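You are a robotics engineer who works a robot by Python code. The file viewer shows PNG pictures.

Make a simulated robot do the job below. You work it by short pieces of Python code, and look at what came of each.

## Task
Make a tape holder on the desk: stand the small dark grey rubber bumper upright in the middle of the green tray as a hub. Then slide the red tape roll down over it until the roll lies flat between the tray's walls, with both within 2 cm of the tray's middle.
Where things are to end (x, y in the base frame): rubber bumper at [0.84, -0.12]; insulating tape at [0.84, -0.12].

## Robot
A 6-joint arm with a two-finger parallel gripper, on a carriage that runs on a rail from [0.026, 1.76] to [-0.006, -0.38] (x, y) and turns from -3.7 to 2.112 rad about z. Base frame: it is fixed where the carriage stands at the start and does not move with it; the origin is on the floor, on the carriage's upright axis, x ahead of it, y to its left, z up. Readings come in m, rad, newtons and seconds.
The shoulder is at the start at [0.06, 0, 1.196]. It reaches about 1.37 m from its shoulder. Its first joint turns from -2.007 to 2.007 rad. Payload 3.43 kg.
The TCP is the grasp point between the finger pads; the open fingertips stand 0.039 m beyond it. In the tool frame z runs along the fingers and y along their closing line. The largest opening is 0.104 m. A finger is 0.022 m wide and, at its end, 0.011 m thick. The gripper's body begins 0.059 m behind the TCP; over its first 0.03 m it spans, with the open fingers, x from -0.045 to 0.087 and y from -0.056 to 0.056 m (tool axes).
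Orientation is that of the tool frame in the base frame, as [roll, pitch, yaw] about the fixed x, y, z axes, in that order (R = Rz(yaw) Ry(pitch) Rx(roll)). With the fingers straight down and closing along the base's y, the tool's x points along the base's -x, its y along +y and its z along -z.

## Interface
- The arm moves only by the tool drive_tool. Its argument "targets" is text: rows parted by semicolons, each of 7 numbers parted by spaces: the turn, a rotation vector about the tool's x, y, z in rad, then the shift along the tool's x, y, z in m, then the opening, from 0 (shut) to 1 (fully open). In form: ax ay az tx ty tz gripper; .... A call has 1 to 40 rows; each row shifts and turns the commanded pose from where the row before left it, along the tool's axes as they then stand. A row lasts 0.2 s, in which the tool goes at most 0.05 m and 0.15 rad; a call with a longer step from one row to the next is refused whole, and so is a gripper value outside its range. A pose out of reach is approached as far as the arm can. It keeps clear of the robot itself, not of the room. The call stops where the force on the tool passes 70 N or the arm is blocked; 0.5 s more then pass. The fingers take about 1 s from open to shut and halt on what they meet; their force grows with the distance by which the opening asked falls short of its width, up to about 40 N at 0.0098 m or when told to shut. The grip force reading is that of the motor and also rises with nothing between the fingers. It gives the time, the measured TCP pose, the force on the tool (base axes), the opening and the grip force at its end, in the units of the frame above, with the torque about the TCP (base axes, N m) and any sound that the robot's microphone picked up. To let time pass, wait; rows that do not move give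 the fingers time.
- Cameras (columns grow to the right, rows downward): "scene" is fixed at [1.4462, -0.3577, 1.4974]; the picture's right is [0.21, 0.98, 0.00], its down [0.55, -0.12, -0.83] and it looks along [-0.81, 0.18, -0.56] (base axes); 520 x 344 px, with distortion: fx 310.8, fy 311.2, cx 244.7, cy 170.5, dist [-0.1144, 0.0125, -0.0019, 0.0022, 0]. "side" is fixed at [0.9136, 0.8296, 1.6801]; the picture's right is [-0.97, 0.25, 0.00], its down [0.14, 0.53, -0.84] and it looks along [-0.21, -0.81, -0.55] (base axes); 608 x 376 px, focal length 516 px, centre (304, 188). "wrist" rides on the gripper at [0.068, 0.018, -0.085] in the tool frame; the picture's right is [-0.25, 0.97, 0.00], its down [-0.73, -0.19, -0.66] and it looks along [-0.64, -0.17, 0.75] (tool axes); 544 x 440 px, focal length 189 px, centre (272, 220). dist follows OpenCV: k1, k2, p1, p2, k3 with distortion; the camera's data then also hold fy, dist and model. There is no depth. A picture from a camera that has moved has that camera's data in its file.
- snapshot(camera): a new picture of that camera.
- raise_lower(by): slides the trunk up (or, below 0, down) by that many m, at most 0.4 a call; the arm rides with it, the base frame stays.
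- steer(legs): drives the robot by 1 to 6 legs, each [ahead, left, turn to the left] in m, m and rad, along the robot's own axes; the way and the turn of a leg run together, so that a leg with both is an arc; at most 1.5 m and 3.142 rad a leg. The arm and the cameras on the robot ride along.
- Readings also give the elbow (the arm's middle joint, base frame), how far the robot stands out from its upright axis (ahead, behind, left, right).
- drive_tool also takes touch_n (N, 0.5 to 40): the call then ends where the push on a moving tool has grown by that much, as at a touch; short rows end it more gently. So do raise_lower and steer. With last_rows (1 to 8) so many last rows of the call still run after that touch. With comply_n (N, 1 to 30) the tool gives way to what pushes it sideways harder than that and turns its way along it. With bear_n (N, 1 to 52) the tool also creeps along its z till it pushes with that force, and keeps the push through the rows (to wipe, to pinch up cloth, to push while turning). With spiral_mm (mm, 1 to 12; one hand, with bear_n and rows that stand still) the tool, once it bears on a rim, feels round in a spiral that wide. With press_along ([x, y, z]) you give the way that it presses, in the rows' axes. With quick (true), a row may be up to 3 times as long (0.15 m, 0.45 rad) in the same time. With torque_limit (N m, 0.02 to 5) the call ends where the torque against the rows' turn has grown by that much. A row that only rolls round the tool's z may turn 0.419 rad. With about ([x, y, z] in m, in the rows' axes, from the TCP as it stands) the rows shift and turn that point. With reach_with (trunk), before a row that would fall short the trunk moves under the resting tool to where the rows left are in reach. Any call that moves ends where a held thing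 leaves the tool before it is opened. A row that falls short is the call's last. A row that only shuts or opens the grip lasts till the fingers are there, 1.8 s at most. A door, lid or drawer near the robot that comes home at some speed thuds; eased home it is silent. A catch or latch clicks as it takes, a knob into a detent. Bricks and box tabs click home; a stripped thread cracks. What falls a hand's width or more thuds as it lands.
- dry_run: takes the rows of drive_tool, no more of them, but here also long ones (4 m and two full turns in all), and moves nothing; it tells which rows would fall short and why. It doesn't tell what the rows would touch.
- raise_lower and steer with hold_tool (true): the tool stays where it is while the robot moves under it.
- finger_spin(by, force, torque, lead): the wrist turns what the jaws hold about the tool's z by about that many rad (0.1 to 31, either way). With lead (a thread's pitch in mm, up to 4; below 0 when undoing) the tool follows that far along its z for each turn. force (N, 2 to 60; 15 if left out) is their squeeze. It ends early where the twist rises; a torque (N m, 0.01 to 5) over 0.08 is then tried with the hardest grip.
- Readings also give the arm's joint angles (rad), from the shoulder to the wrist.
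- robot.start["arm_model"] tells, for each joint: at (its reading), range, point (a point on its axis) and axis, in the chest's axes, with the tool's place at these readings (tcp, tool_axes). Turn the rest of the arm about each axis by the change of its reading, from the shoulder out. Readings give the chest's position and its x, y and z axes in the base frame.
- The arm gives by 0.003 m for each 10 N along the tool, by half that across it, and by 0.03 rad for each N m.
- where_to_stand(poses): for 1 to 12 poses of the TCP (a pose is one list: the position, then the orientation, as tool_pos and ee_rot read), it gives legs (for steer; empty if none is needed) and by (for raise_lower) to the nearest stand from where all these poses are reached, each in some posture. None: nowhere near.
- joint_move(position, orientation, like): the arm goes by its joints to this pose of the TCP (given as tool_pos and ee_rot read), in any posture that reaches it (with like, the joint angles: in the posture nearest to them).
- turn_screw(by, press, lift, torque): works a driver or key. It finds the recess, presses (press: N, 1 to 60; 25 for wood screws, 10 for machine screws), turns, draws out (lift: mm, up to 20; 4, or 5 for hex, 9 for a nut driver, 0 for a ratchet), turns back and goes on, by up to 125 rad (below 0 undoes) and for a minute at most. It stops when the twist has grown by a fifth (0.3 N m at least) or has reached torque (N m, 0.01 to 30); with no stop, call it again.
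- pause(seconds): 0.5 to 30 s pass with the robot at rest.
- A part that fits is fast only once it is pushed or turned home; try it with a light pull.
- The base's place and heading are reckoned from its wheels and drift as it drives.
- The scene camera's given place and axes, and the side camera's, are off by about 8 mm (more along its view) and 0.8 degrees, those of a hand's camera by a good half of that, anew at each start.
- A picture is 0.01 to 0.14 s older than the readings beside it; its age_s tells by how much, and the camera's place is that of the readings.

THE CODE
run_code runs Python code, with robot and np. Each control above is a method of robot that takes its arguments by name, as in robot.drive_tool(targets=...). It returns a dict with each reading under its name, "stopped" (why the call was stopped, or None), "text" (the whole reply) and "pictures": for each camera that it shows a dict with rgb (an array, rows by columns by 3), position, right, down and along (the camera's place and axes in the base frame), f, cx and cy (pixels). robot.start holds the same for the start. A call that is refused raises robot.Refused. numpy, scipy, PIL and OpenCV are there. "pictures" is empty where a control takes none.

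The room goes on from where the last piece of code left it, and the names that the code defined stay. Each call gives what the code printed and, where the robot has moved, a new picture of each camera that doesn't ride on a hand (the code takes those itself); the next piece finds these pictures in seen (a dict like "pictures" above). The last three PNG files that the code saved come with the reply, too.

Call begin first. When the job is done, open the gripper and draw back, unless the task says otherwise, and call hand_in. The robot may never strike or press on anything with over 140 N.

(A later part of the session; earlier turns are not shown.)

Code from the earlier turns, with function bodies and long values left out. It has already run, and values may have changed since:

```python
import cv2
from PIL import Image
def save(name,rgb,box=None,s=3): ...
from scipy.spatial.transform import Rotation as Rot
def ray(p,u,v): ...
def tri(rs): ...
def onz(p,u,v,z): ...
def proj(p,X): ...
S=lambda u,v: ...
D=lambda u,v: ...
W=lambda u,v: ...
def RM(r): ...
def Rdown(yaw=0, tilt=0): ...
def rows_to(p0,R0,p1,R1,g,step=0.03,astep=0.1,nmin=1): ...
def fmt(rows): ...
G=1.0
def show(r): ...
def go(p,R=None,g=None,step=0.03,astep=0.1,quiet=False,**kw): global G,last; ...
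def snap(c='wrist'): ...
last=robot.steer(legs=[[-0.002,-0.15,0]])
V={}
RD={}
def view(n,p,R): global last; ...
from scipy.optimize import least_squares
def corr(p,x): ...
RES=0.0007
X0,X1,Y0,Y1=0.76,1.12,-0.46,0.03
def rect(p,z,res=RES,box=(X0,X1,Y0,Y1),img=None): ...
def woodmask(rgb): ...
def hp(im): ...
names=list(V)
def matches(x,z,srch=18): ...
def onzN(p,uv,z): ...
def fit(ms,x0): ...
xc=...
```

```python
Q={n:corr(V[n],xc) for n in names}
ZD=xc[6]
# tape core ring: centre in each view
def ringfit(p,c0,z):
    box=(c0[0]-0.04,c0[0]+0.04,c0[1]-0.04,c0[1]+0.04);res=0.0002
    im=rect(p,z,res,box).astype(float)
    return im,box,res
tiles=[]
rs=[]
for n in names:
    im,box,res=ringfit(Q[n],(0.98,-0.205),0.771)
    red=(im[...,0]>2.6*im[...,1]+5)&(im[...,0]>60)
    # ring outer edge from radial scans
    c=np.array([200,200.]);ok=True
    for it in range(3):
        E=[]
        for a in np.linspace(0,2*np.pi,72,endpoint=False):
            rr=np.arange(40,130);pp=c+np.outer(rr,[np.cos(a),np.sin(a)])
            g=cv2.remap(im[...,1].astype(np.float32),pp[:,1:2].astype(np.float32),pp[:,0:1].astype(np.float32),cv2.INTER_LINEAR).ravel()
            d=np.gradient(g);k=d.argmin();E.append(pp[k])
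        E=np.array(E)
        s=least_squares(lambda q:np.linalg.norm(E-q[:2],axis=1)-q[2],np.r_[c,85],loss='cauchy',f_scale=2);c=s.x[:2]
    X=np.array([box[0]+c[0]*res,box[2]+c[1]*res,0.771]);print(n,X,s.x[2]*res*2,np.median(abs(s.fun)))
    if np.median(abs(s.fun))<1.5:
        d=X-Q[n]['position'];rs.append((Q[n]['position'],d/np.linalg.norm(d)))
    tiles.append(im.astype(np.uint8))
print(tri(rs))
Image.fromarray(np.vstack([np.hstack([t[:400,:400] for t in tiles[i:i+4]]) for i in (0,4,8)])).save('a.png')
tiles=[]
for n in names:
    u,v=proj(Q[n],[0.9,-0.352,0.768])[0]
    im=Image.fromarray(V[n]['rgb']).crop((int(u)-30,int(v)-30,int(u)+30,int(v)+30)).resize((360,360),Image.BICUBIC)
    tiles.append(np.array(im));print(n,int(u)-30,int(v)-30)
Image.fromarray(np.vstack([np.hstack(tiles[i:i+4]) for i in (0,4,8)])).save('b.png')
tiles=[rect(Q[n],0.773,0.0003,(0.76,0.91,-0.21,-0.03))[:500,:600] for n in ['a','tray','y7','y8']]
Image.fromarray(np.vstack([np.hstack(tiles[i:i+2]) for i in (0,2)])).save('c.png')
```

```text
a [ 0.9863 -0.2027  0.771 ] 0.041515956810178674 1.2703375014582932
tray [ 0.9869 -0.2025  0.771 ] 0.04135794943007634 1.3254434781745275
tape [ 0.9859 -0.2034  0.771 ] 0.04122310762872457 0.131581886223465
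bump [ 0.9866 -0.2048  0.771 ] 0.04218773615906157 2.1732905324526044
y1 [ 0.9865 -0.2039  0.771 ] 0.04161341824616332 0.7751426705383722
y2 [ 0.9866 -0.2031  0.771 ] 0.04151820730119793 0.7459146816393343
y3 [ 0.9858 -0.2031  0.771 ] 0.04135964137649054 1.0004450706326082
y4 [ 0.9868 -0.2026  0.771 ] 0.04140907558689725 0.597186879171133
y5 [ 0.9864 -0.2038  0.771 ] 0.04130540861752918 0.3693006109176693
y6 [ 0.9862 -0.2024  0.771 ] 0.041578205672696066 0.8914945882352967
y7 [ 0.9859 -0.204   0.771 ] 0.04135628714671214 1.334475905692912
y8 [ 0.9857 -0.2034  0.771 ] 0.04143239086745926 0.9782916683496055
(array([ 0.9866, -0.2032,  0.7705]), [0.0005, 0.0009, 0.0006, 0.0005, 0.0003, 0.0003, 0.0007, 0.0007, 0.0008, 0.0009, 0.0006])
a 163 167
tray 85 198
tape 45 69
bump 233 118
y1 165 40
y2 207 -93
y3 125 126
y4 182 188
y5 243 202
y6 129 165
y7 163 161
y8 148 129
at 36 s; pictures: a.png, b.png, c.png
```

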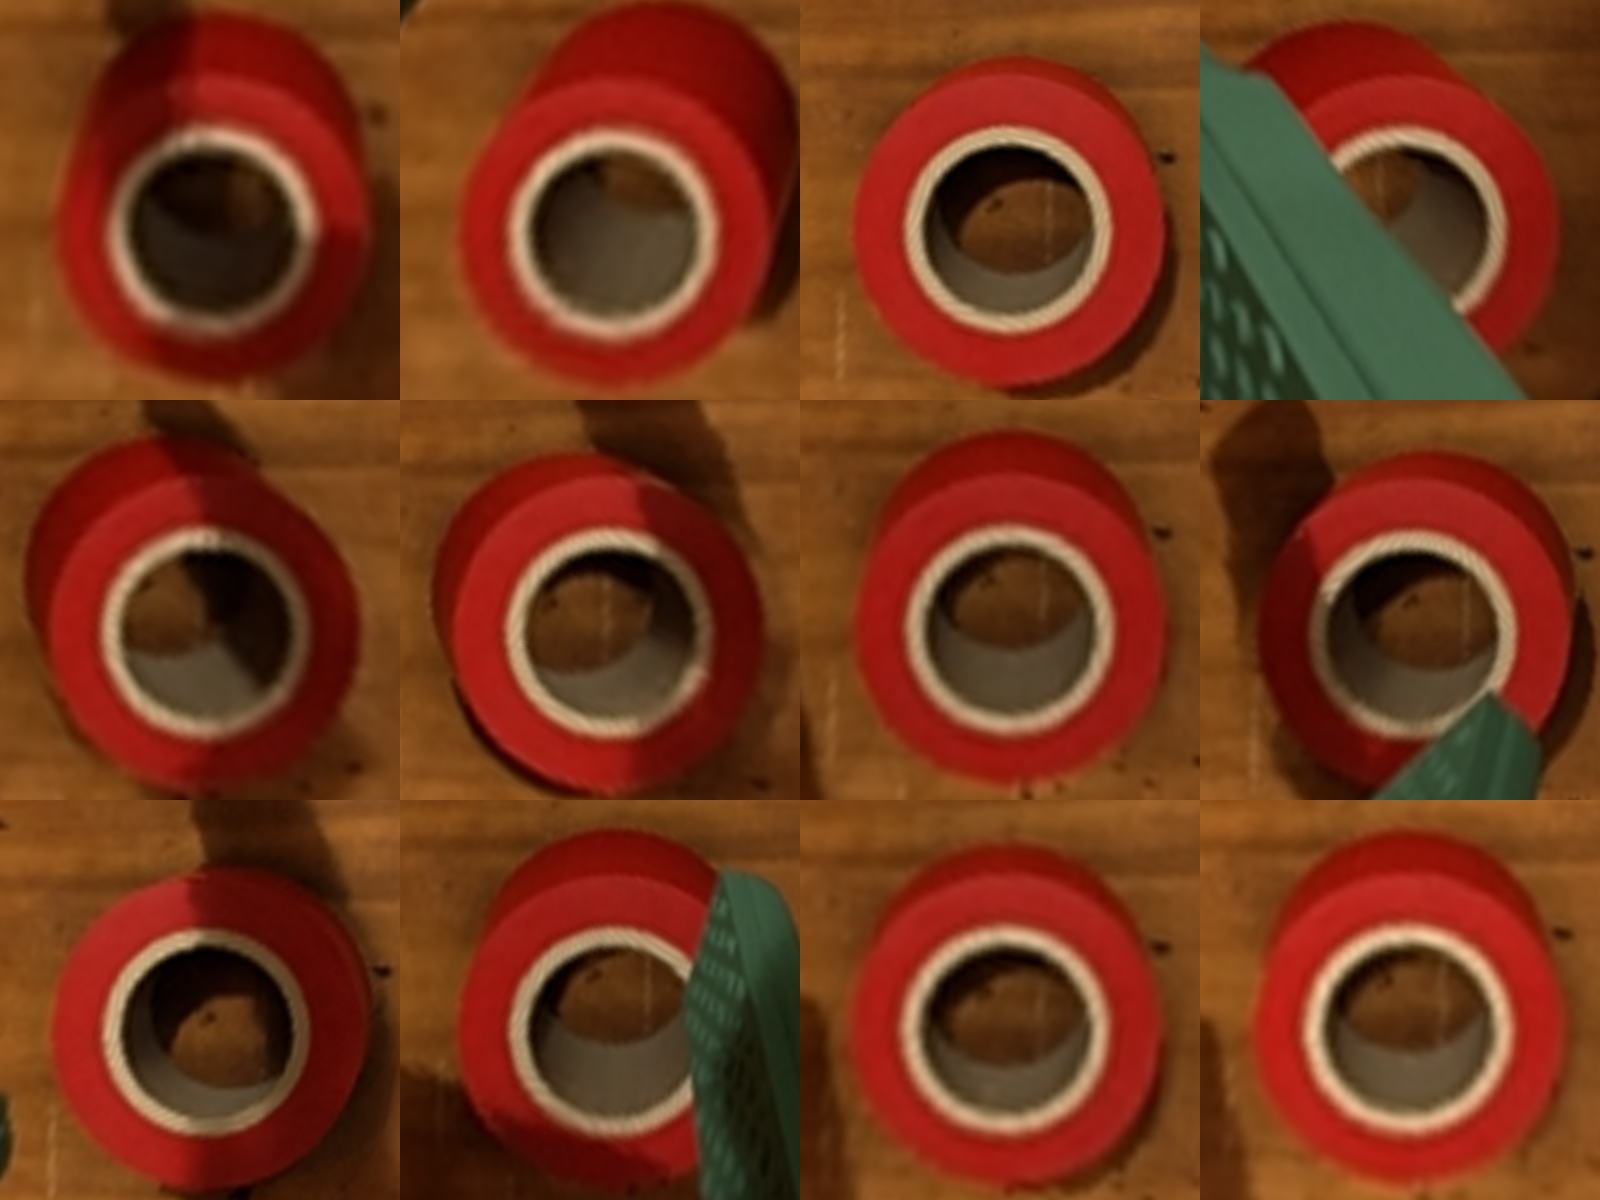

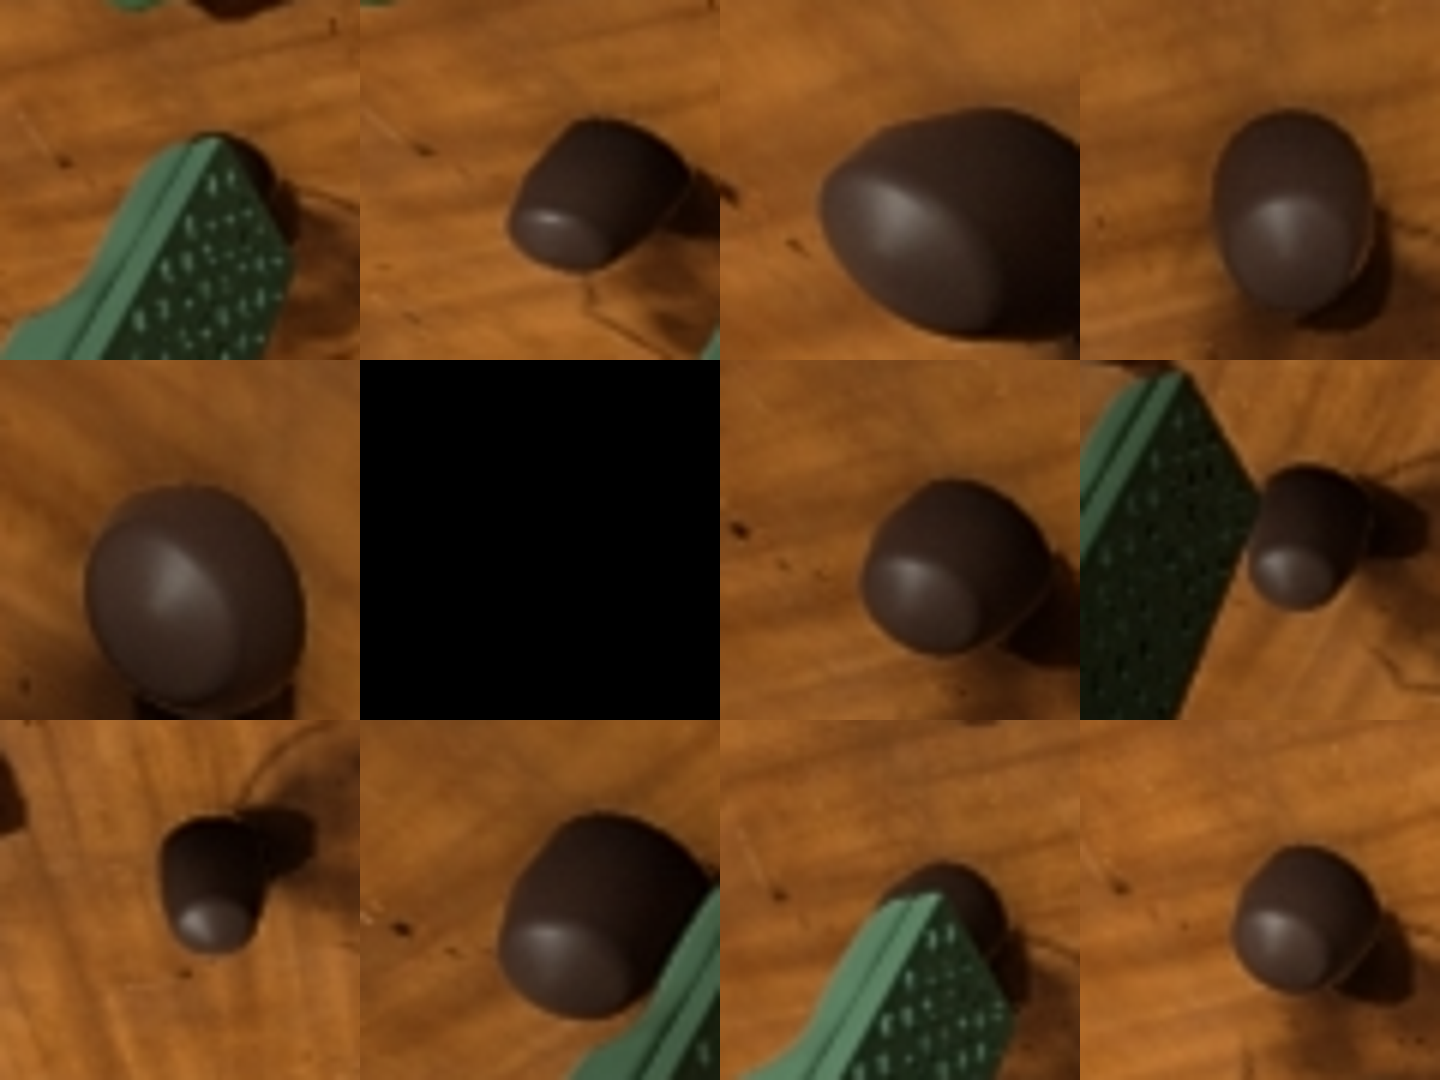

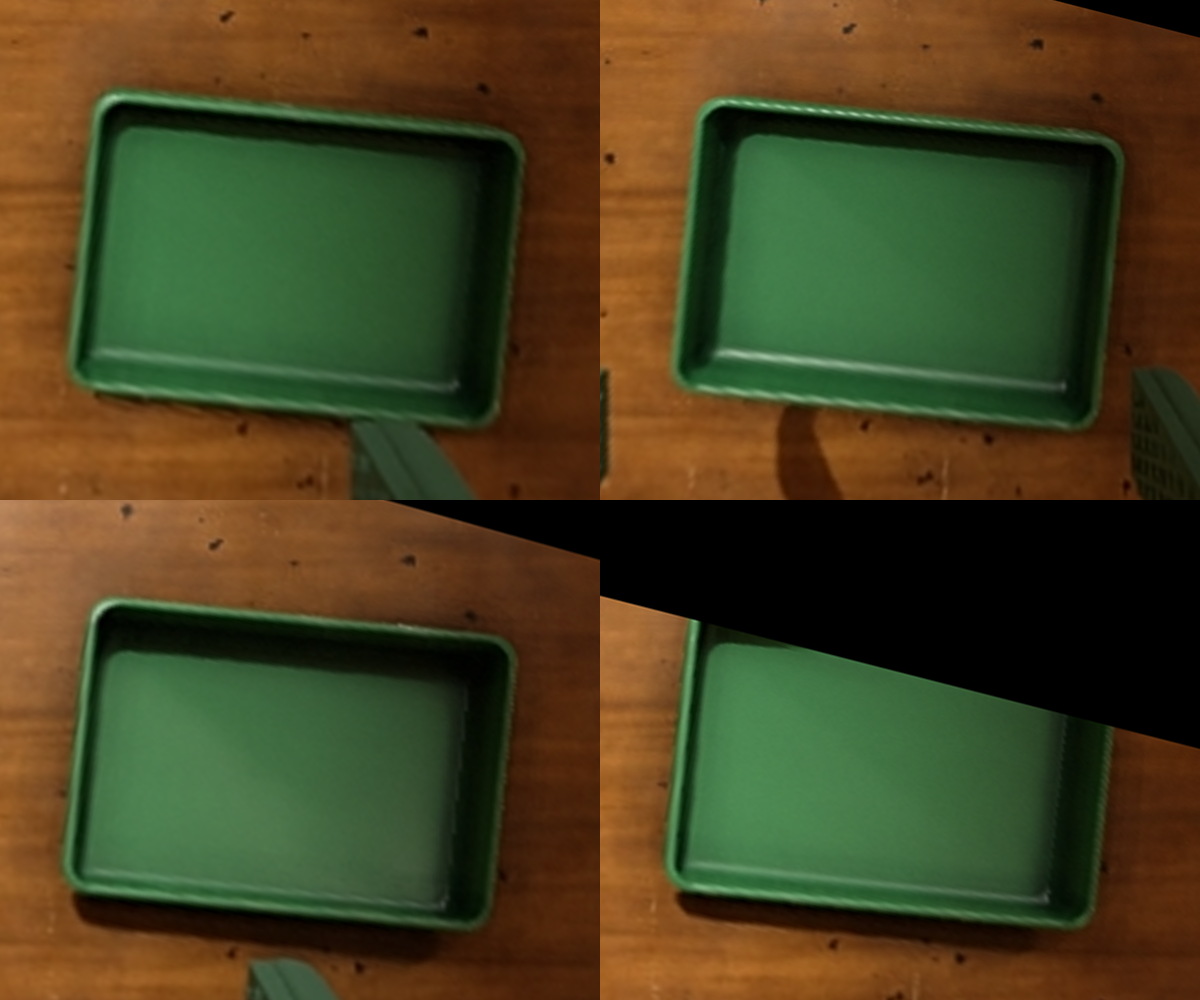

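```python
ang=np.linspace(0,2*np.pi,90,endpoint=False)
def circ(x,y,z,r): return np.c_[x+r*np.cos(ang),y+r*np.sin(ang),np.full(90,z)]
def bmodel(q,z0): # x,y,rb,rt,ht,hd
    return np.vstack([circ(q[0],q[1],z0,q[2]),circ(q[0],q[1],z0+q[4]*0.3,q[6]),circ(q[0],q[1],z0+q[4],q[3]),circ(q[0],q[1],z0+q[4]+q[5]*.75,q[3]*.5),circ(q[0],q[1],z0+q[4]+q[5],0.0005)])
def contour(p,c):
    u,v=proj(p,c)[0];u0,v0=int(u)-40,int(v)-40
    im=cv2.resize(p['rgb'][v0:v0+80,u0:u0+80],None,fx=6,fy=6,interpolation=cv2.INTER_CUBIC).astype(float)
    m=((im[...,0]-im[...,2])<45).astype(np.uint8)&(im[...,1]<im[...,0]+3)
    n_,lab=cv2.connectedComponents(m);l=lab[240,240]
    cs=cv2.findContours((lab==l).astype(np.uint8),cv2.RETR_EXTERNAL,cv2.CHAIN_APPROX_NONE)[0][0].reshape(-1,2)[::6]
    keep=[]
    g=cv2.dilate(im[...,0].astype(np.uint8),np.ones((19,19),np.uint8))
    keep=g[cs[:,1],cs[:,0]]>105
    return (cs[keep]+0.5)/6-0.5+[u0,v0]
bn=['tray','bump','y1','y3','y5','y8']
CT={n:contour(Q[n],[0.903,-0.351,0.768]) for n in bn}
def bres(q):
    r=[]
    for n in bn:
        h=cv2.convexHull(proj(Q[n],bmodel(q,ZD)).astype(np.float32))
        r+=[cv2.pointPolygonTest(h,(float(a),float(b)),True) for a,b in CT[n]]
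    return np.array(r)
s=least_squares(bres,[0.903,-0.351,0.014,0.01,0.03,0.003,0.013],loss='cauchy',f_scale=0.5,diff_step=None,x_scale=0.001,jac=lambda q:np.array([(bres(q+e*2e-4)-bres(q-e*2e-4))/4e-4 for e in np.eye(7)]).T)
qb=s.x;print(qb,np.median(abs(s.fun)))
tiles=[]
for n in bn:
    u,v=proj(Q[n],[0.903,-0.351,0.768])[0];u0,v0=int(u)-30,int(v)-30
    im=cv2.resize(V[n]['rgb'][v0:v0+60,u0:u0+60],None,fx=6,fy=6,interpolation=cv2.INTER_CUBIC)
    h=cv2.convexHull(((proj(Q[n],bmodel(qb,ZD))-[u0,v0]+.5)*6-.5).astype(np.int32))
    cv2.polylines(im,[h],True,(0,255,255),1);tiles.append(im)
Image.fromarray(np.vstack([np.hstack(tiles[i:i+3]) for i in (0,3)])).save('a.png')
tiles=[rect(Q[n],0.777,0.0003,(0.76,0.91,-0.21,-0.03))[:500,:600] for n in ['a','tray','y7','y5']]
Image.fromarray(np.vstack([np.hstack(tiles[i:i+2]) for i in (0,2)])).save('c.png')
```

```text
[ 0.9084 -0.3494  0.0133  0.0106  0.0247  0.003   0.0132] 0.3542291646037602
at 36 s; pictures: a.png, c.png
```

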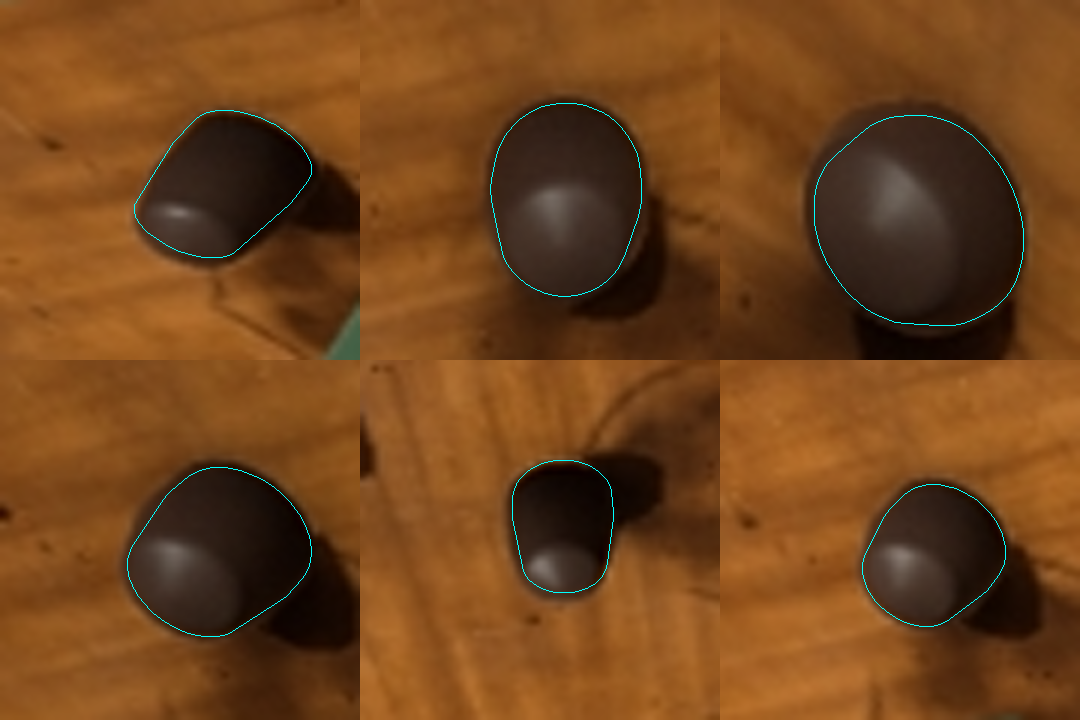

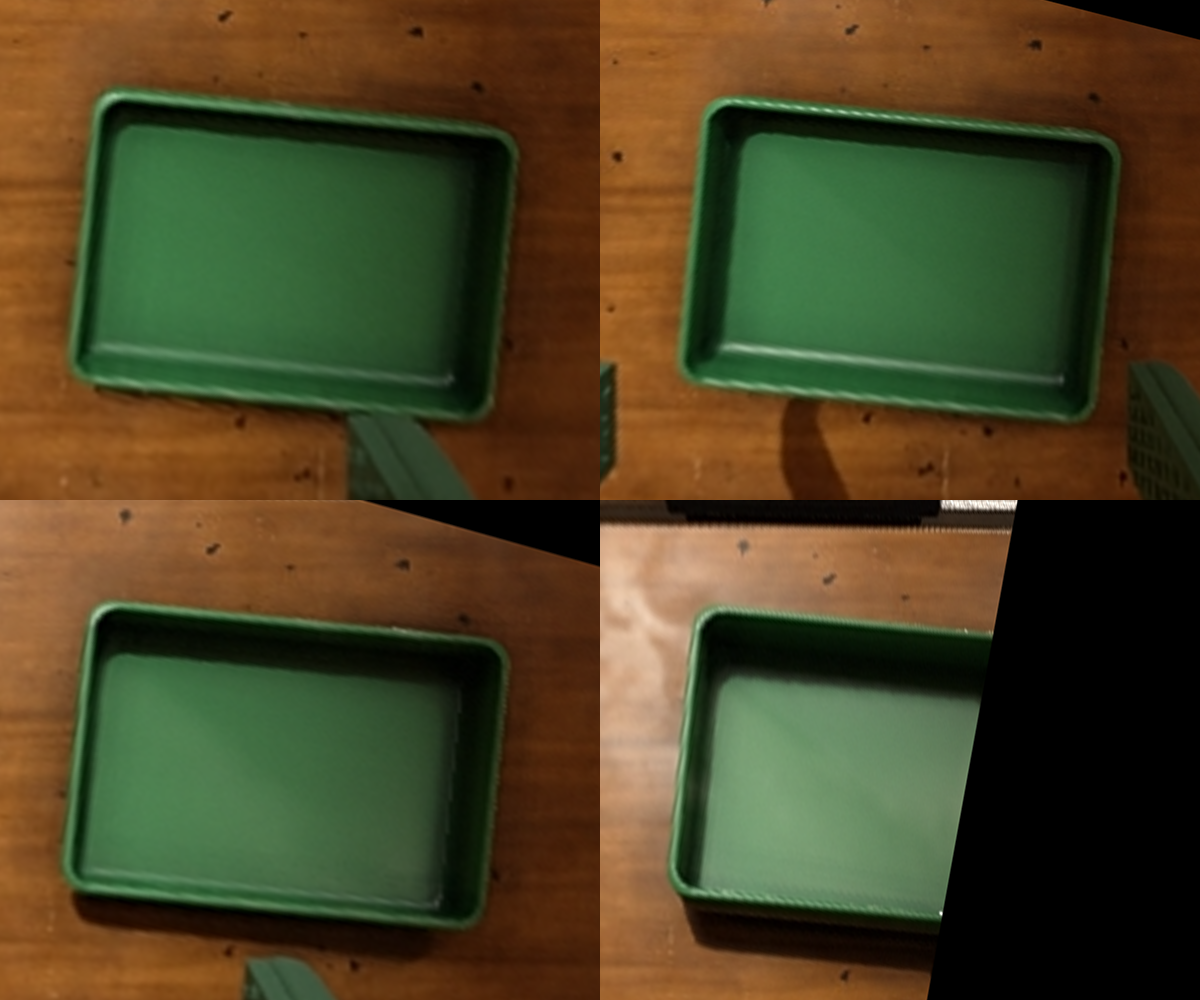

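```python
RY=Rdown(-0.09)
B=np.array([0.9083,-0.3496]);TR=np.array([0.8393,-0.1205]);TP=np.array([0.9864,-0.2032])
def fine(p,R,g=None,n=2,**kw):
    for i in range(n):
        e=np.array(p)-last['tool_pos']
        if i>0 and np.abs(e).max()<0.0007: break
        go(p,R,g,quiet=True,**kw)
        if last['stopped']: break
    show(last)
go([*B,0.87],RY,0.55)
fine([*B,0.828],RY,step=0.015)
p=corr(snap(),xc);V['b1']=p
def overlay(p,pts,box,s=4,name='a.png'):
    im=cv2.resize(p['rgb'][box[1]:box[3],box[0]:box[2]],None,fx=s,fy=s,interpolation=cv2.INTER_CUBIC)
    for P_ in pts:
        h=((proj(p,P_)-box[:2]+.5)*s-.5).astype(np.int32)
        cv2.polylines(im,[h],True,(0,255,255),1)
    Image.fromarray(im).save(name)
def tips(r):
    R=RM(r);t=np.array(r['tool_pos']);w=r['width']/2
    return [t+np.array([[-.011,s*w,.039],[.011,s*w,.039],[.011,s*(w+.011),.039],[-.011,s*(w+.011),.039]])@R.T for s in(1,-1)]
overlay(p,[circ(*B,ZD,0.014),circ(*B,ZD+0.025,0.011)]+tips(last),(160,100,420,300))
```

```text
pos [0.9061, -0.349, 0.8726] rot [3.139, 0.002, 3.06] F [-0.5, -0.6, 0.2] T [0.01, -0.01, -0.01] w 0.0574 gf 0.1 stop None t 37.1
pos [0.9086, -0.3512, 0.8279] rot [3.139, 0.003, 3.048] F [0.0, -0.5, 0.7] T [-0.02, 0.02, -0.02] w 0.0574 gf 0.1 stop None t 38.7
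at 39 s; pictures: scene, side, a.png
```

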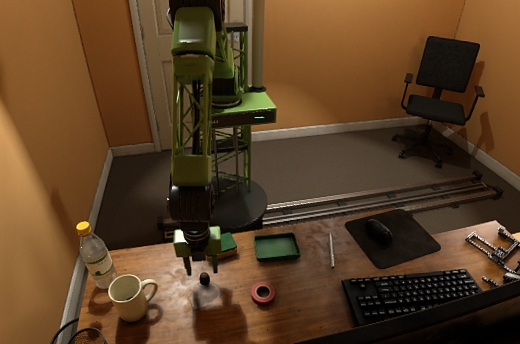

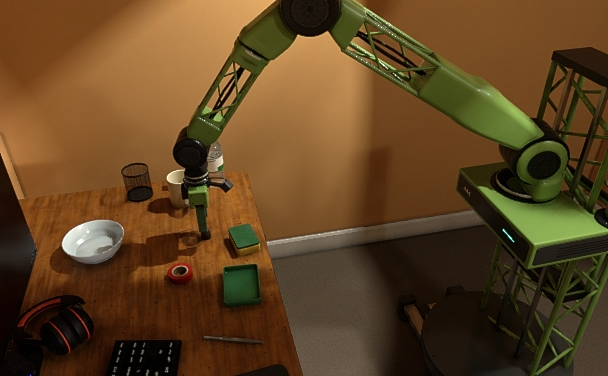

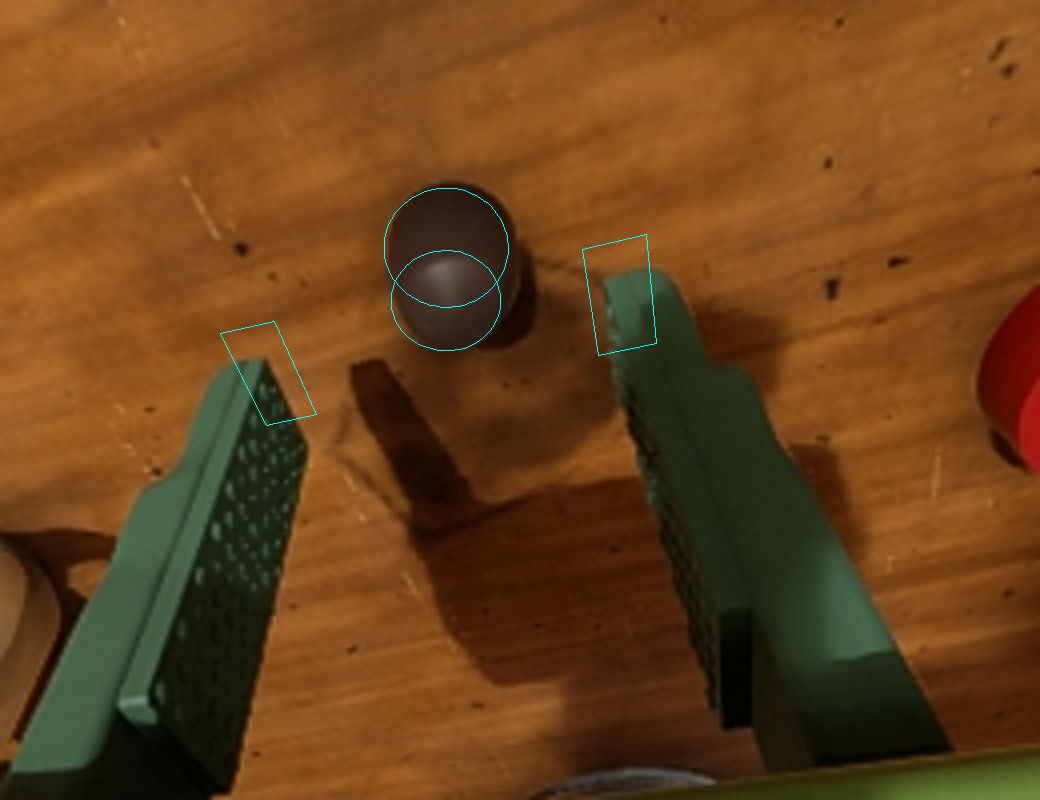

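```python
def totool(r,X): return (np.array(X)-r['tool_pos'])@RM(r)
def pair(p,r,uvL,uvR,w):
    oL,dL=ray(p,*uvL);oR,dR=ray(p,*uvR);R=RM(r)
    o=totool(r,oL);dL=dL@R;dR=dR@R
    s=least_squares(lambda q:np.r_[np.cross(q+[0,-w/2,0]-o,dL),np.cross(q+[0,w/2,0]-o,dR)],[0,0,0.03]);return s.x,np.abs(s.fun).max()
c4=lambda u,v:(160+(u+.5)/4-.5,100+(v+.5)/4-.5)
print('tip near',pair(p,last,c4(263,359),c4(605,278),0.0574))
print('pad top near',pair(p,last,c4(155,700),c4(720,611),0.0574))
print('pad top far',pair(p,last,c4(233,785),c4(722,727),0.0574))
c3=lambda u,v:(100+(u+.5)/3-.5,30+(v+.5)/3-.5)
print('open tip near',pair(Q['bump'],RD['bump'],c3(300,481),c3(733,378),0.1039))
print('open tip far',pair(Q['bump'],RD['bump'],c3(336,543),c3(733,460),0.1039))
print(totool(last,p['position']))
```

```text
tip near (array([0.0127, 0.0016, 0.0228]), np.float64(0.00028021359536478663))
pad top near (array([ 0.0107,  0.002 , -0.042 ]), np.float64(0.00014424228124938765))
pad top far (array([-0.0088,  0.0018, -0.0418]), np.float64(0.0002666379693303175))
open tip near (array([ 0.0098, -0.0001,  0.0346]), np.float64(0.00013425211734224146))
open tip far (array([-0.0106, -0.0003,  0.0347]), np.float64(0.00015051039324348592))
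[ 0.0695  0.0198 -0.087 ]
at 39 s; pictures: none, as the robot has not moved
```

```python
print('open pad top near',pair(Q['bump'],RD['bump'],c3(175,708),c3(887,587),0.1039))
print('open pad top far',pair(Q['bump'],RD['bump'],c3(240,775),c3(868,684),0.1039))
go([*B,0.86],RY)
def grip(g,n=3):
    global last,G
    G=g;last=robot.drive_tool(targets=fmt([[0]*6+[g]]*n));show(last)
FG={}
for g in (1.0,0.62,0.27,0.0):
    grip(g);FG[g]=(corr(snap(),xc),last,snap('scene'),snap('side'))
def cr(rgb,box,s): return cv2.resize(rgb[box[1]:box[3],box[0]:box[2]],None,fx=s,fy=s,interpolation=cv2.INTER_CUBIC)
t=[cr(FG[g][0]['rgb'],(140,130,420,320),3) for g in FG]
Image.fromarray(np.vstack([np.hstack(t[:2]),np.hstack(t[2:])])).save('a.png')
Image.fromarray(np.hstack([cr(FG[g][2]['rgb'],(168,210,238,295),6) for g in FG])).save('b.png')
Image.fromarray(np.hstack([cr(FG[g][3]['rgb'],(170,160,240,245),6) for g in FG])).save('c.png')
```

```text
open pad top near (array([ 0.0097,  0.0002, -0.0327]), np.float64(5.2705598472570225e-05))
open pad top far (array([-0.0093,  0.0001, -0.0336]), np.float64(7.371210372211778e-05))
pos [0.91, -0.349, 0.8611] rot [-3.134, 0.0, 3.048] F [0.9, -1.5, -0.5] T [0.02, 0.03, -0.03] w 0.0574 gf 0.1 stop None t 39.6
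pos [0.9102, -0.349, 0.8614] rot [-3.134, 0.0, 3.048] F [-0.3, 0.3, -0.7] T [0.01, 0.0, -0.01] w 0.1029 gf 0.0 stop None t 40.7
pos [0.9102, -0.3489, 0.8614] rot [-3.134, 0.0, 3.048] F [-0.7, 0.4, 0.5] T [0.02, 0.01, -0.02] w 0.0645 gf 0.1 stop None t 41.9
pos [0.9102, -0.349, 0.8614] rot [-3.134, 0.0, 3.048] F [0.0, 1.4, -0.3] T [-0.03, 0.02, 0.0] w 0.0286 gf 0.0 stop None t 43.1
pos [0.9102, -0.349, 0.8614] rot [-3.134, 0.0, 3.048] F [0.1, -0.3, -0.8] T [0.04, 0.04, -0.01] w 0.0001 gf 36.3 stop None t 44.3
at 44 s; pictures: scene, side, a.png, b.png, c.png
```

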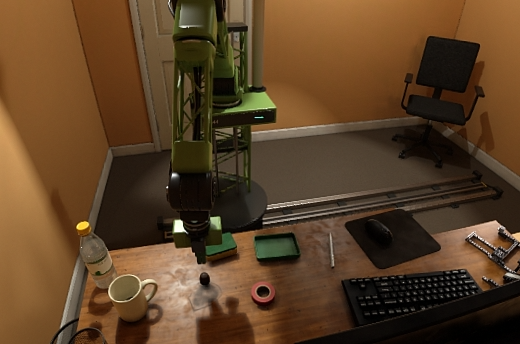

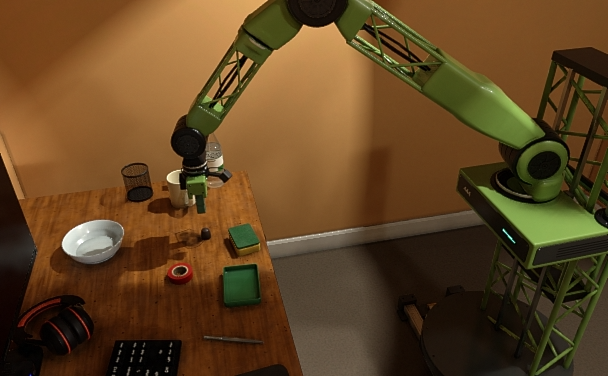

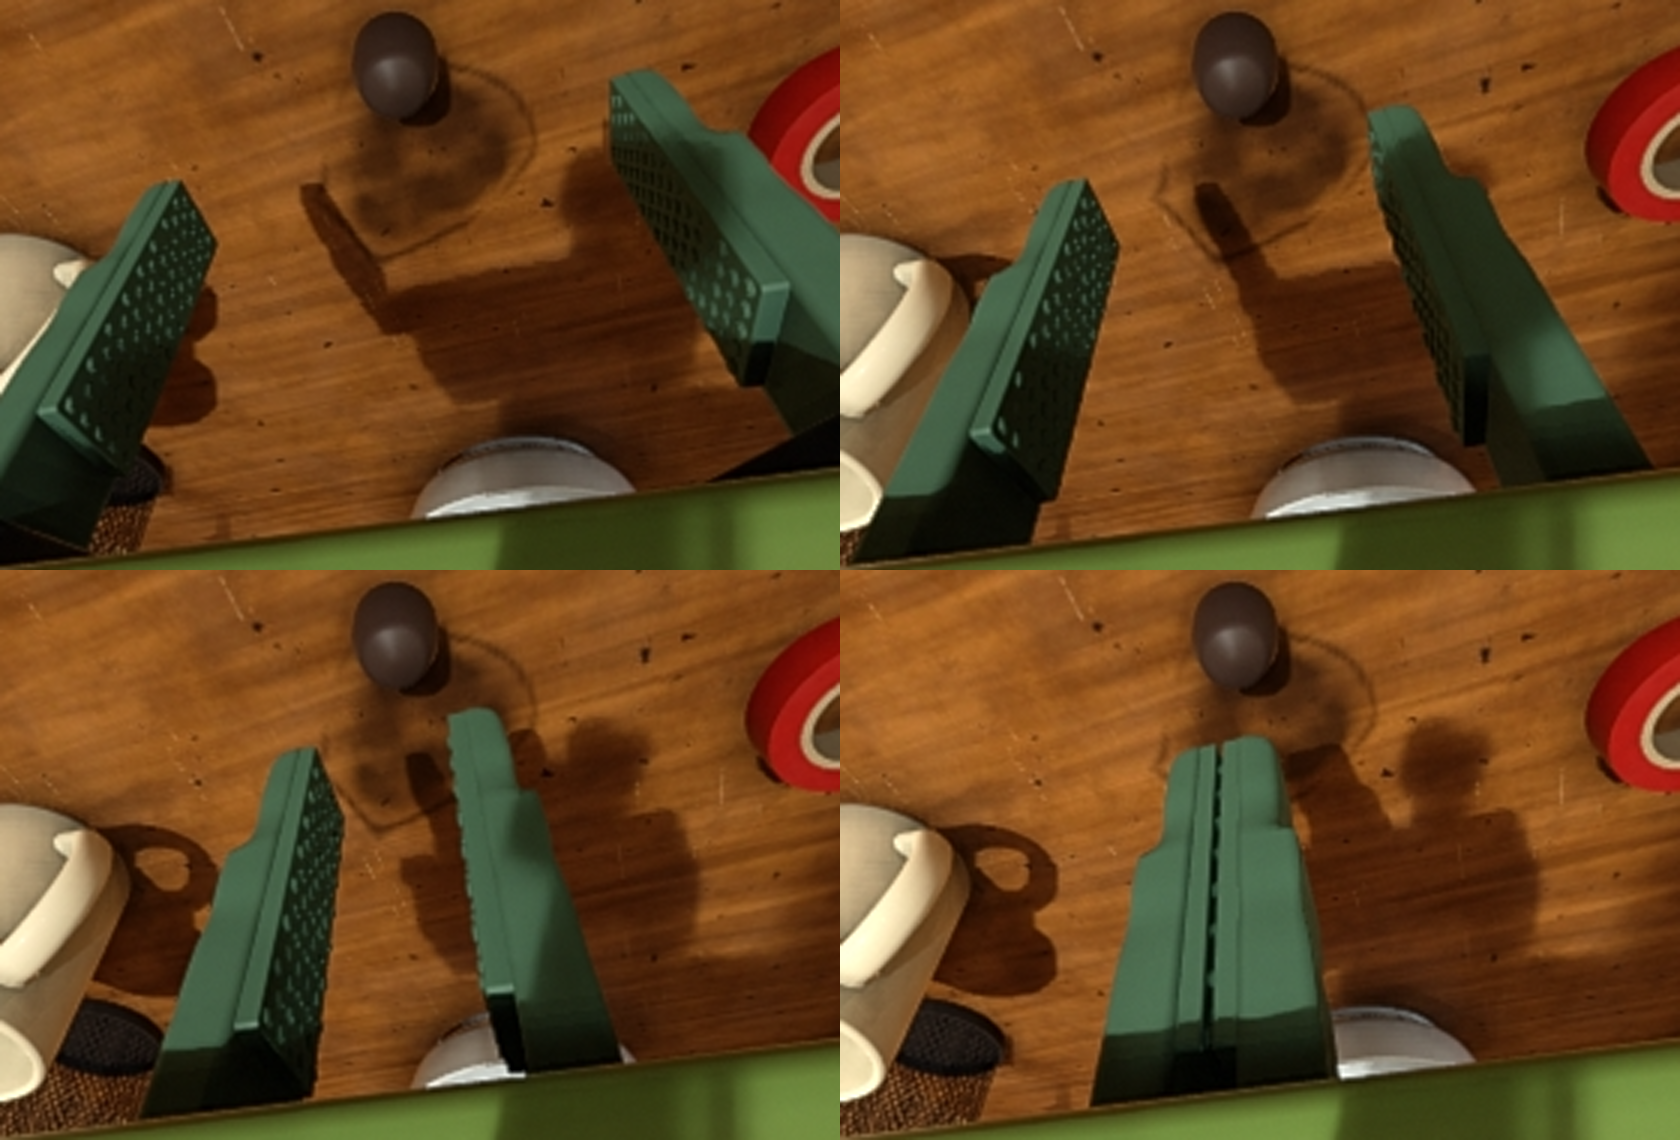

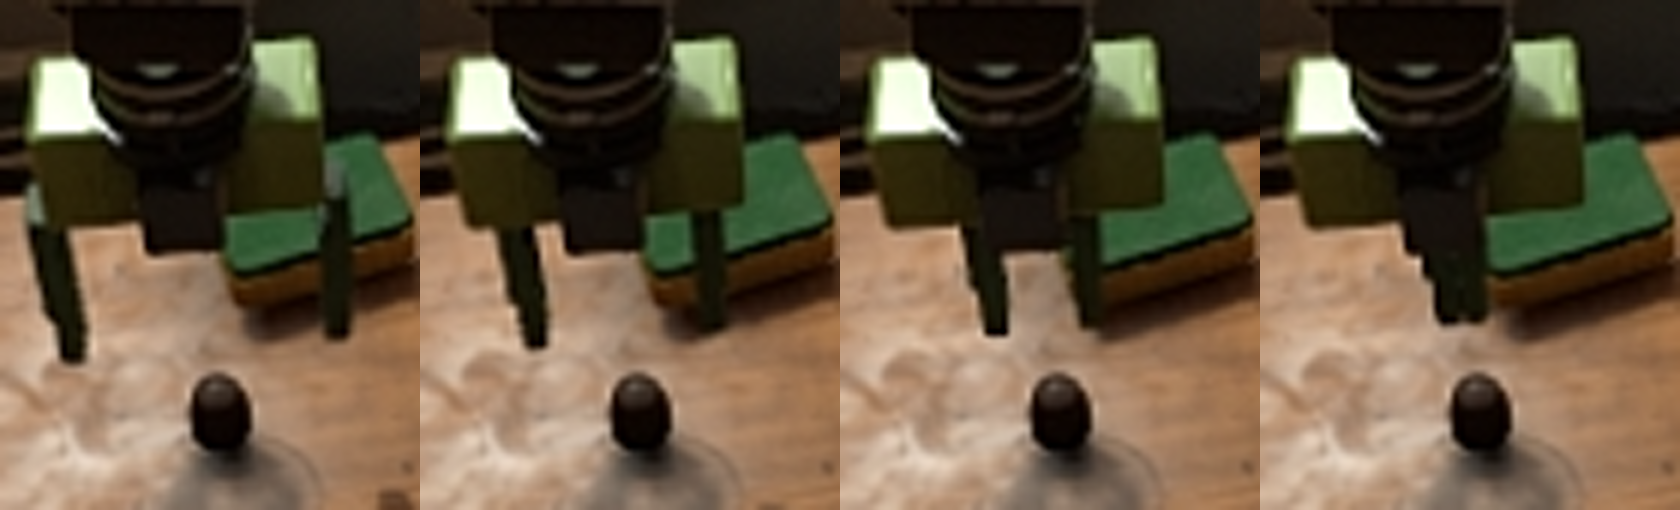

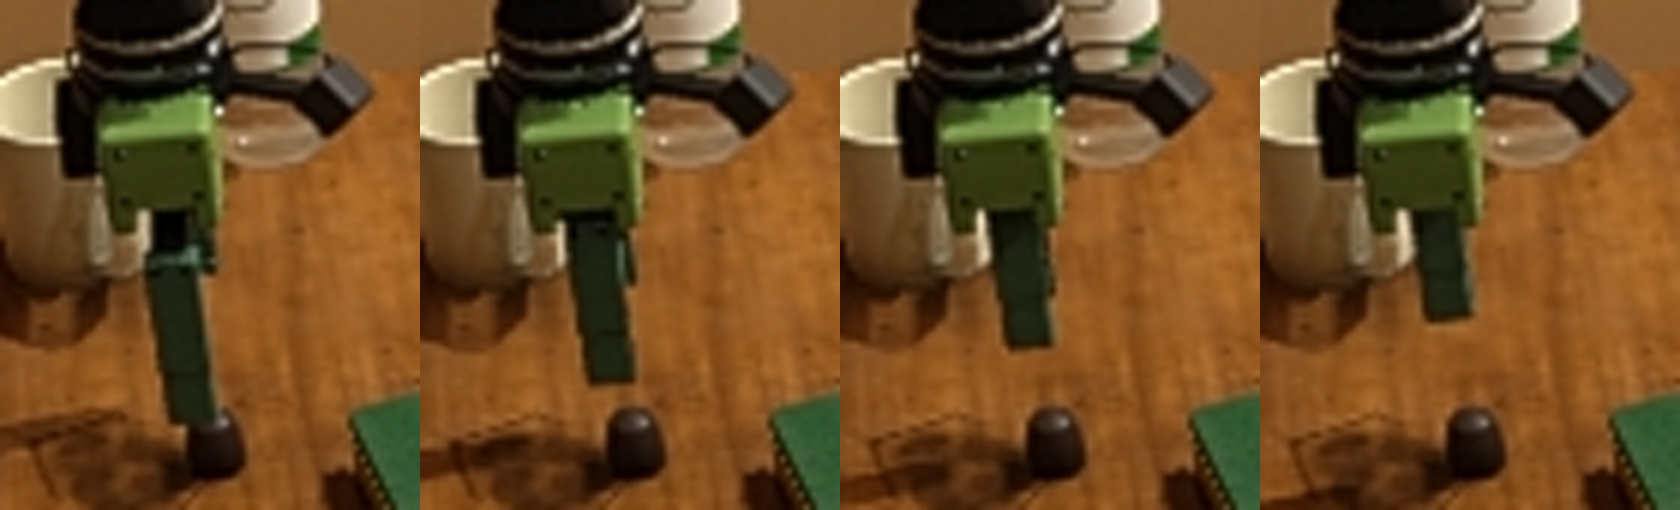

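```python
cc=lambda u,v:(140+(u%840+.5)/3-.5,130+(v%570+.5)/3-.5)
for g,L,R_ in [(1.0,(180,181),(610,81)),(0.62,(1087,179),(1369,114)),(0.27,(315,747),(448,716)),(0.0,(1215,744),(1222,742))]:
    p_,r_=FG[g][:2];R=RM(r_);out=[]
    for uv in (L,R_):
        o,d=ray(p_,*cc(*uv));o=totool(r_,o);d=d@R
        out.append(o+d*(0.0098-o[0])/d[0])
    print(r_['width'],out,out[1][1]-out[0][1])
```

```text
0.1029 [array([ 0.0098, -0.0535,  0.0385]), array([0.0098, 0.0544, 0.0384])] 0.10790007672605187
0.0645 [array([ 0.0098, -0.0334,  0.0313]), array([0.0098, 0.0348, 0.0315])] 0.06812664166084986
0.0286 [array([ 0.0098, -0.015 ,  0.0249]), array([0.0098, 0.016 , 0.0254])] 0.03103806641874772
0.0001 [array([ 0.0098, -0.0006,  0.0203]), array([0.0098, 0.001 , 0.0205])] 0.0015846521614524232
at 44 s; pictures: none, as the robot has not moved
```

```python
tipz=lambda w:0.039-0.182*(0.104-w)
def tips(r):
    R=RM(r);t=np.array(r['tool_pos']);w=r['width']/2;z=tipz(r['width'])
    return [t+np.array([[-.011,s*w,z],[.011,s*w,z],[.011,s*(w+.011),z],[-.011,s*(w+.011),z]])@R.T for s in(1,-1)]
grip(0.046/0.104)
B=np.array([0.9080,-0.3490])
fine([*B,0.818],RY,step=0.012,n=3)
go([*B,0.795],RY,step=0.004,touch_n=5)
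fine([*B,0.7845],RY,step=0.002,touch_n=5)
p=corr(snap(),xc)
overlay(p,[circ(*B,ZD,0.014),circ(*B,ZD+0.025,0.011)]+tips(last),(160,100,420,300))
```

```text
pos [0.9102, -0.3489, 0.8614] rot [-3.134, 0.0, 3.048] F [0.4, 0.9, 0.2] T [-0.01, 0.0, -0.03] w 0.0453 gf 0.0 stop None t 45.5
pos [0.9081, -0.3501, 0.8172] rot [3.14, 0.0, 3.049] F [0.6, -0.7, 0.6] T [-0.01, 0.0, -0.02] w 0.0453 gf 0.1 stop None t 47.9
pos [0.908, -0.3484, 0.7955] rot [-3.137, 0.001, 3.054] F [0.0, -0.3, 0.0] T [-0.03, -0.02, 0.03] w 0.0453 gf 0.0 stop None t 49.4
pos [0.9077, -0.3485, 0.7834] rot [3.137, 0.001, 3.054] F [0.5, 0.2, -0.3] T [-0.04, 0.01, -0.04] w 0.0453 gf 0.1 stop None t 51.8
at 52 s; pictures: scene, side, a.png
```

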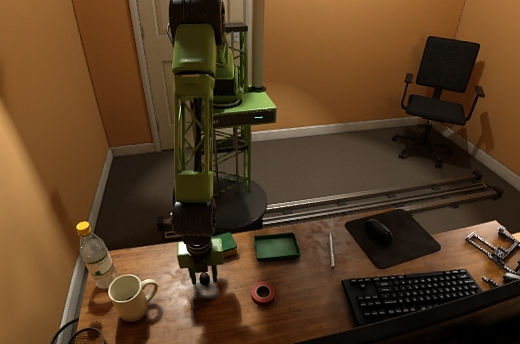

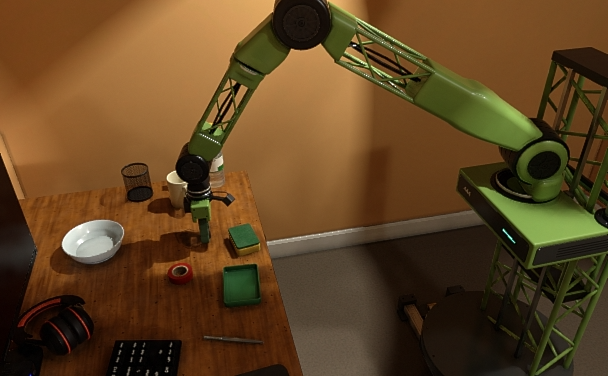

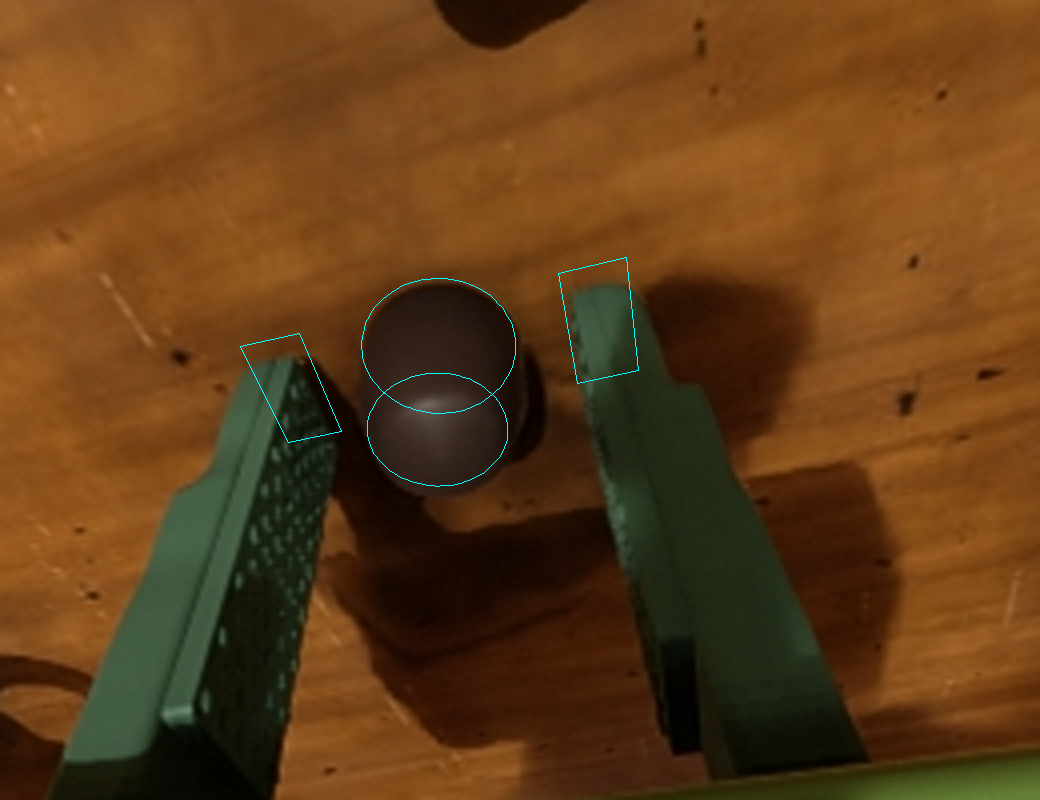

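```python
grip(0.034/0.104,2);grip(0.028/0.104,2);grip(0.0215/0.104,4)
gB=dict(last)
p0=corr(snap(),xc)
go(np.array(last['tool_pos'])+[0,0,0.03],RY,step=0.008)
p1=corr(snap(),xc)
Image.fromarray(np.hstack([cr(q['rgb'],(210,140,340,280),6) for q in (p0,p1)])).save('a.png')
Image.fromarray(np.hstack([cr(snap('scene')['rgb'],(168,225,238,300),8),cr(snap('side')['rgb'],(170,175,240,250),8)])).save('b.png')
```

```text
pos [0.9076, -0.349, 0.7834] rot [3.137, 0.001, 3.054] F [-0.5, 0.2, -0.2] T [-0.01, 0.01, -0.02] w 0.0338 gf 0.0 stop None t 52.5
pos [0.9076, -0.349, 0.7834] rot [3.137, 0.001, 3.054] F [-0.1, -0.5, 0.8] T [-0.01, -0.03, 0.01] w 0.0284 gf 1.4 stop None t 53.3
pos [0.9076, -0.349, 0.7833] rot [3.137, 0.001, 3.054] F [0.2, -0.8, 0.0] T [-0.01, 0.02, -0.03] w 0.0284 gf 19.6 stop None t 54.5
pos [0.9081, -0.3499, 0.8153] rot [-3.137, -0.002, 3.046] F [0.3, 0.3, -0.4] T [0.02, 0.01, 0.02] w 0.0284 gf 19.3 stop None t 55.8
at 56 s; pictures: scene, side, a.png, b.png
```

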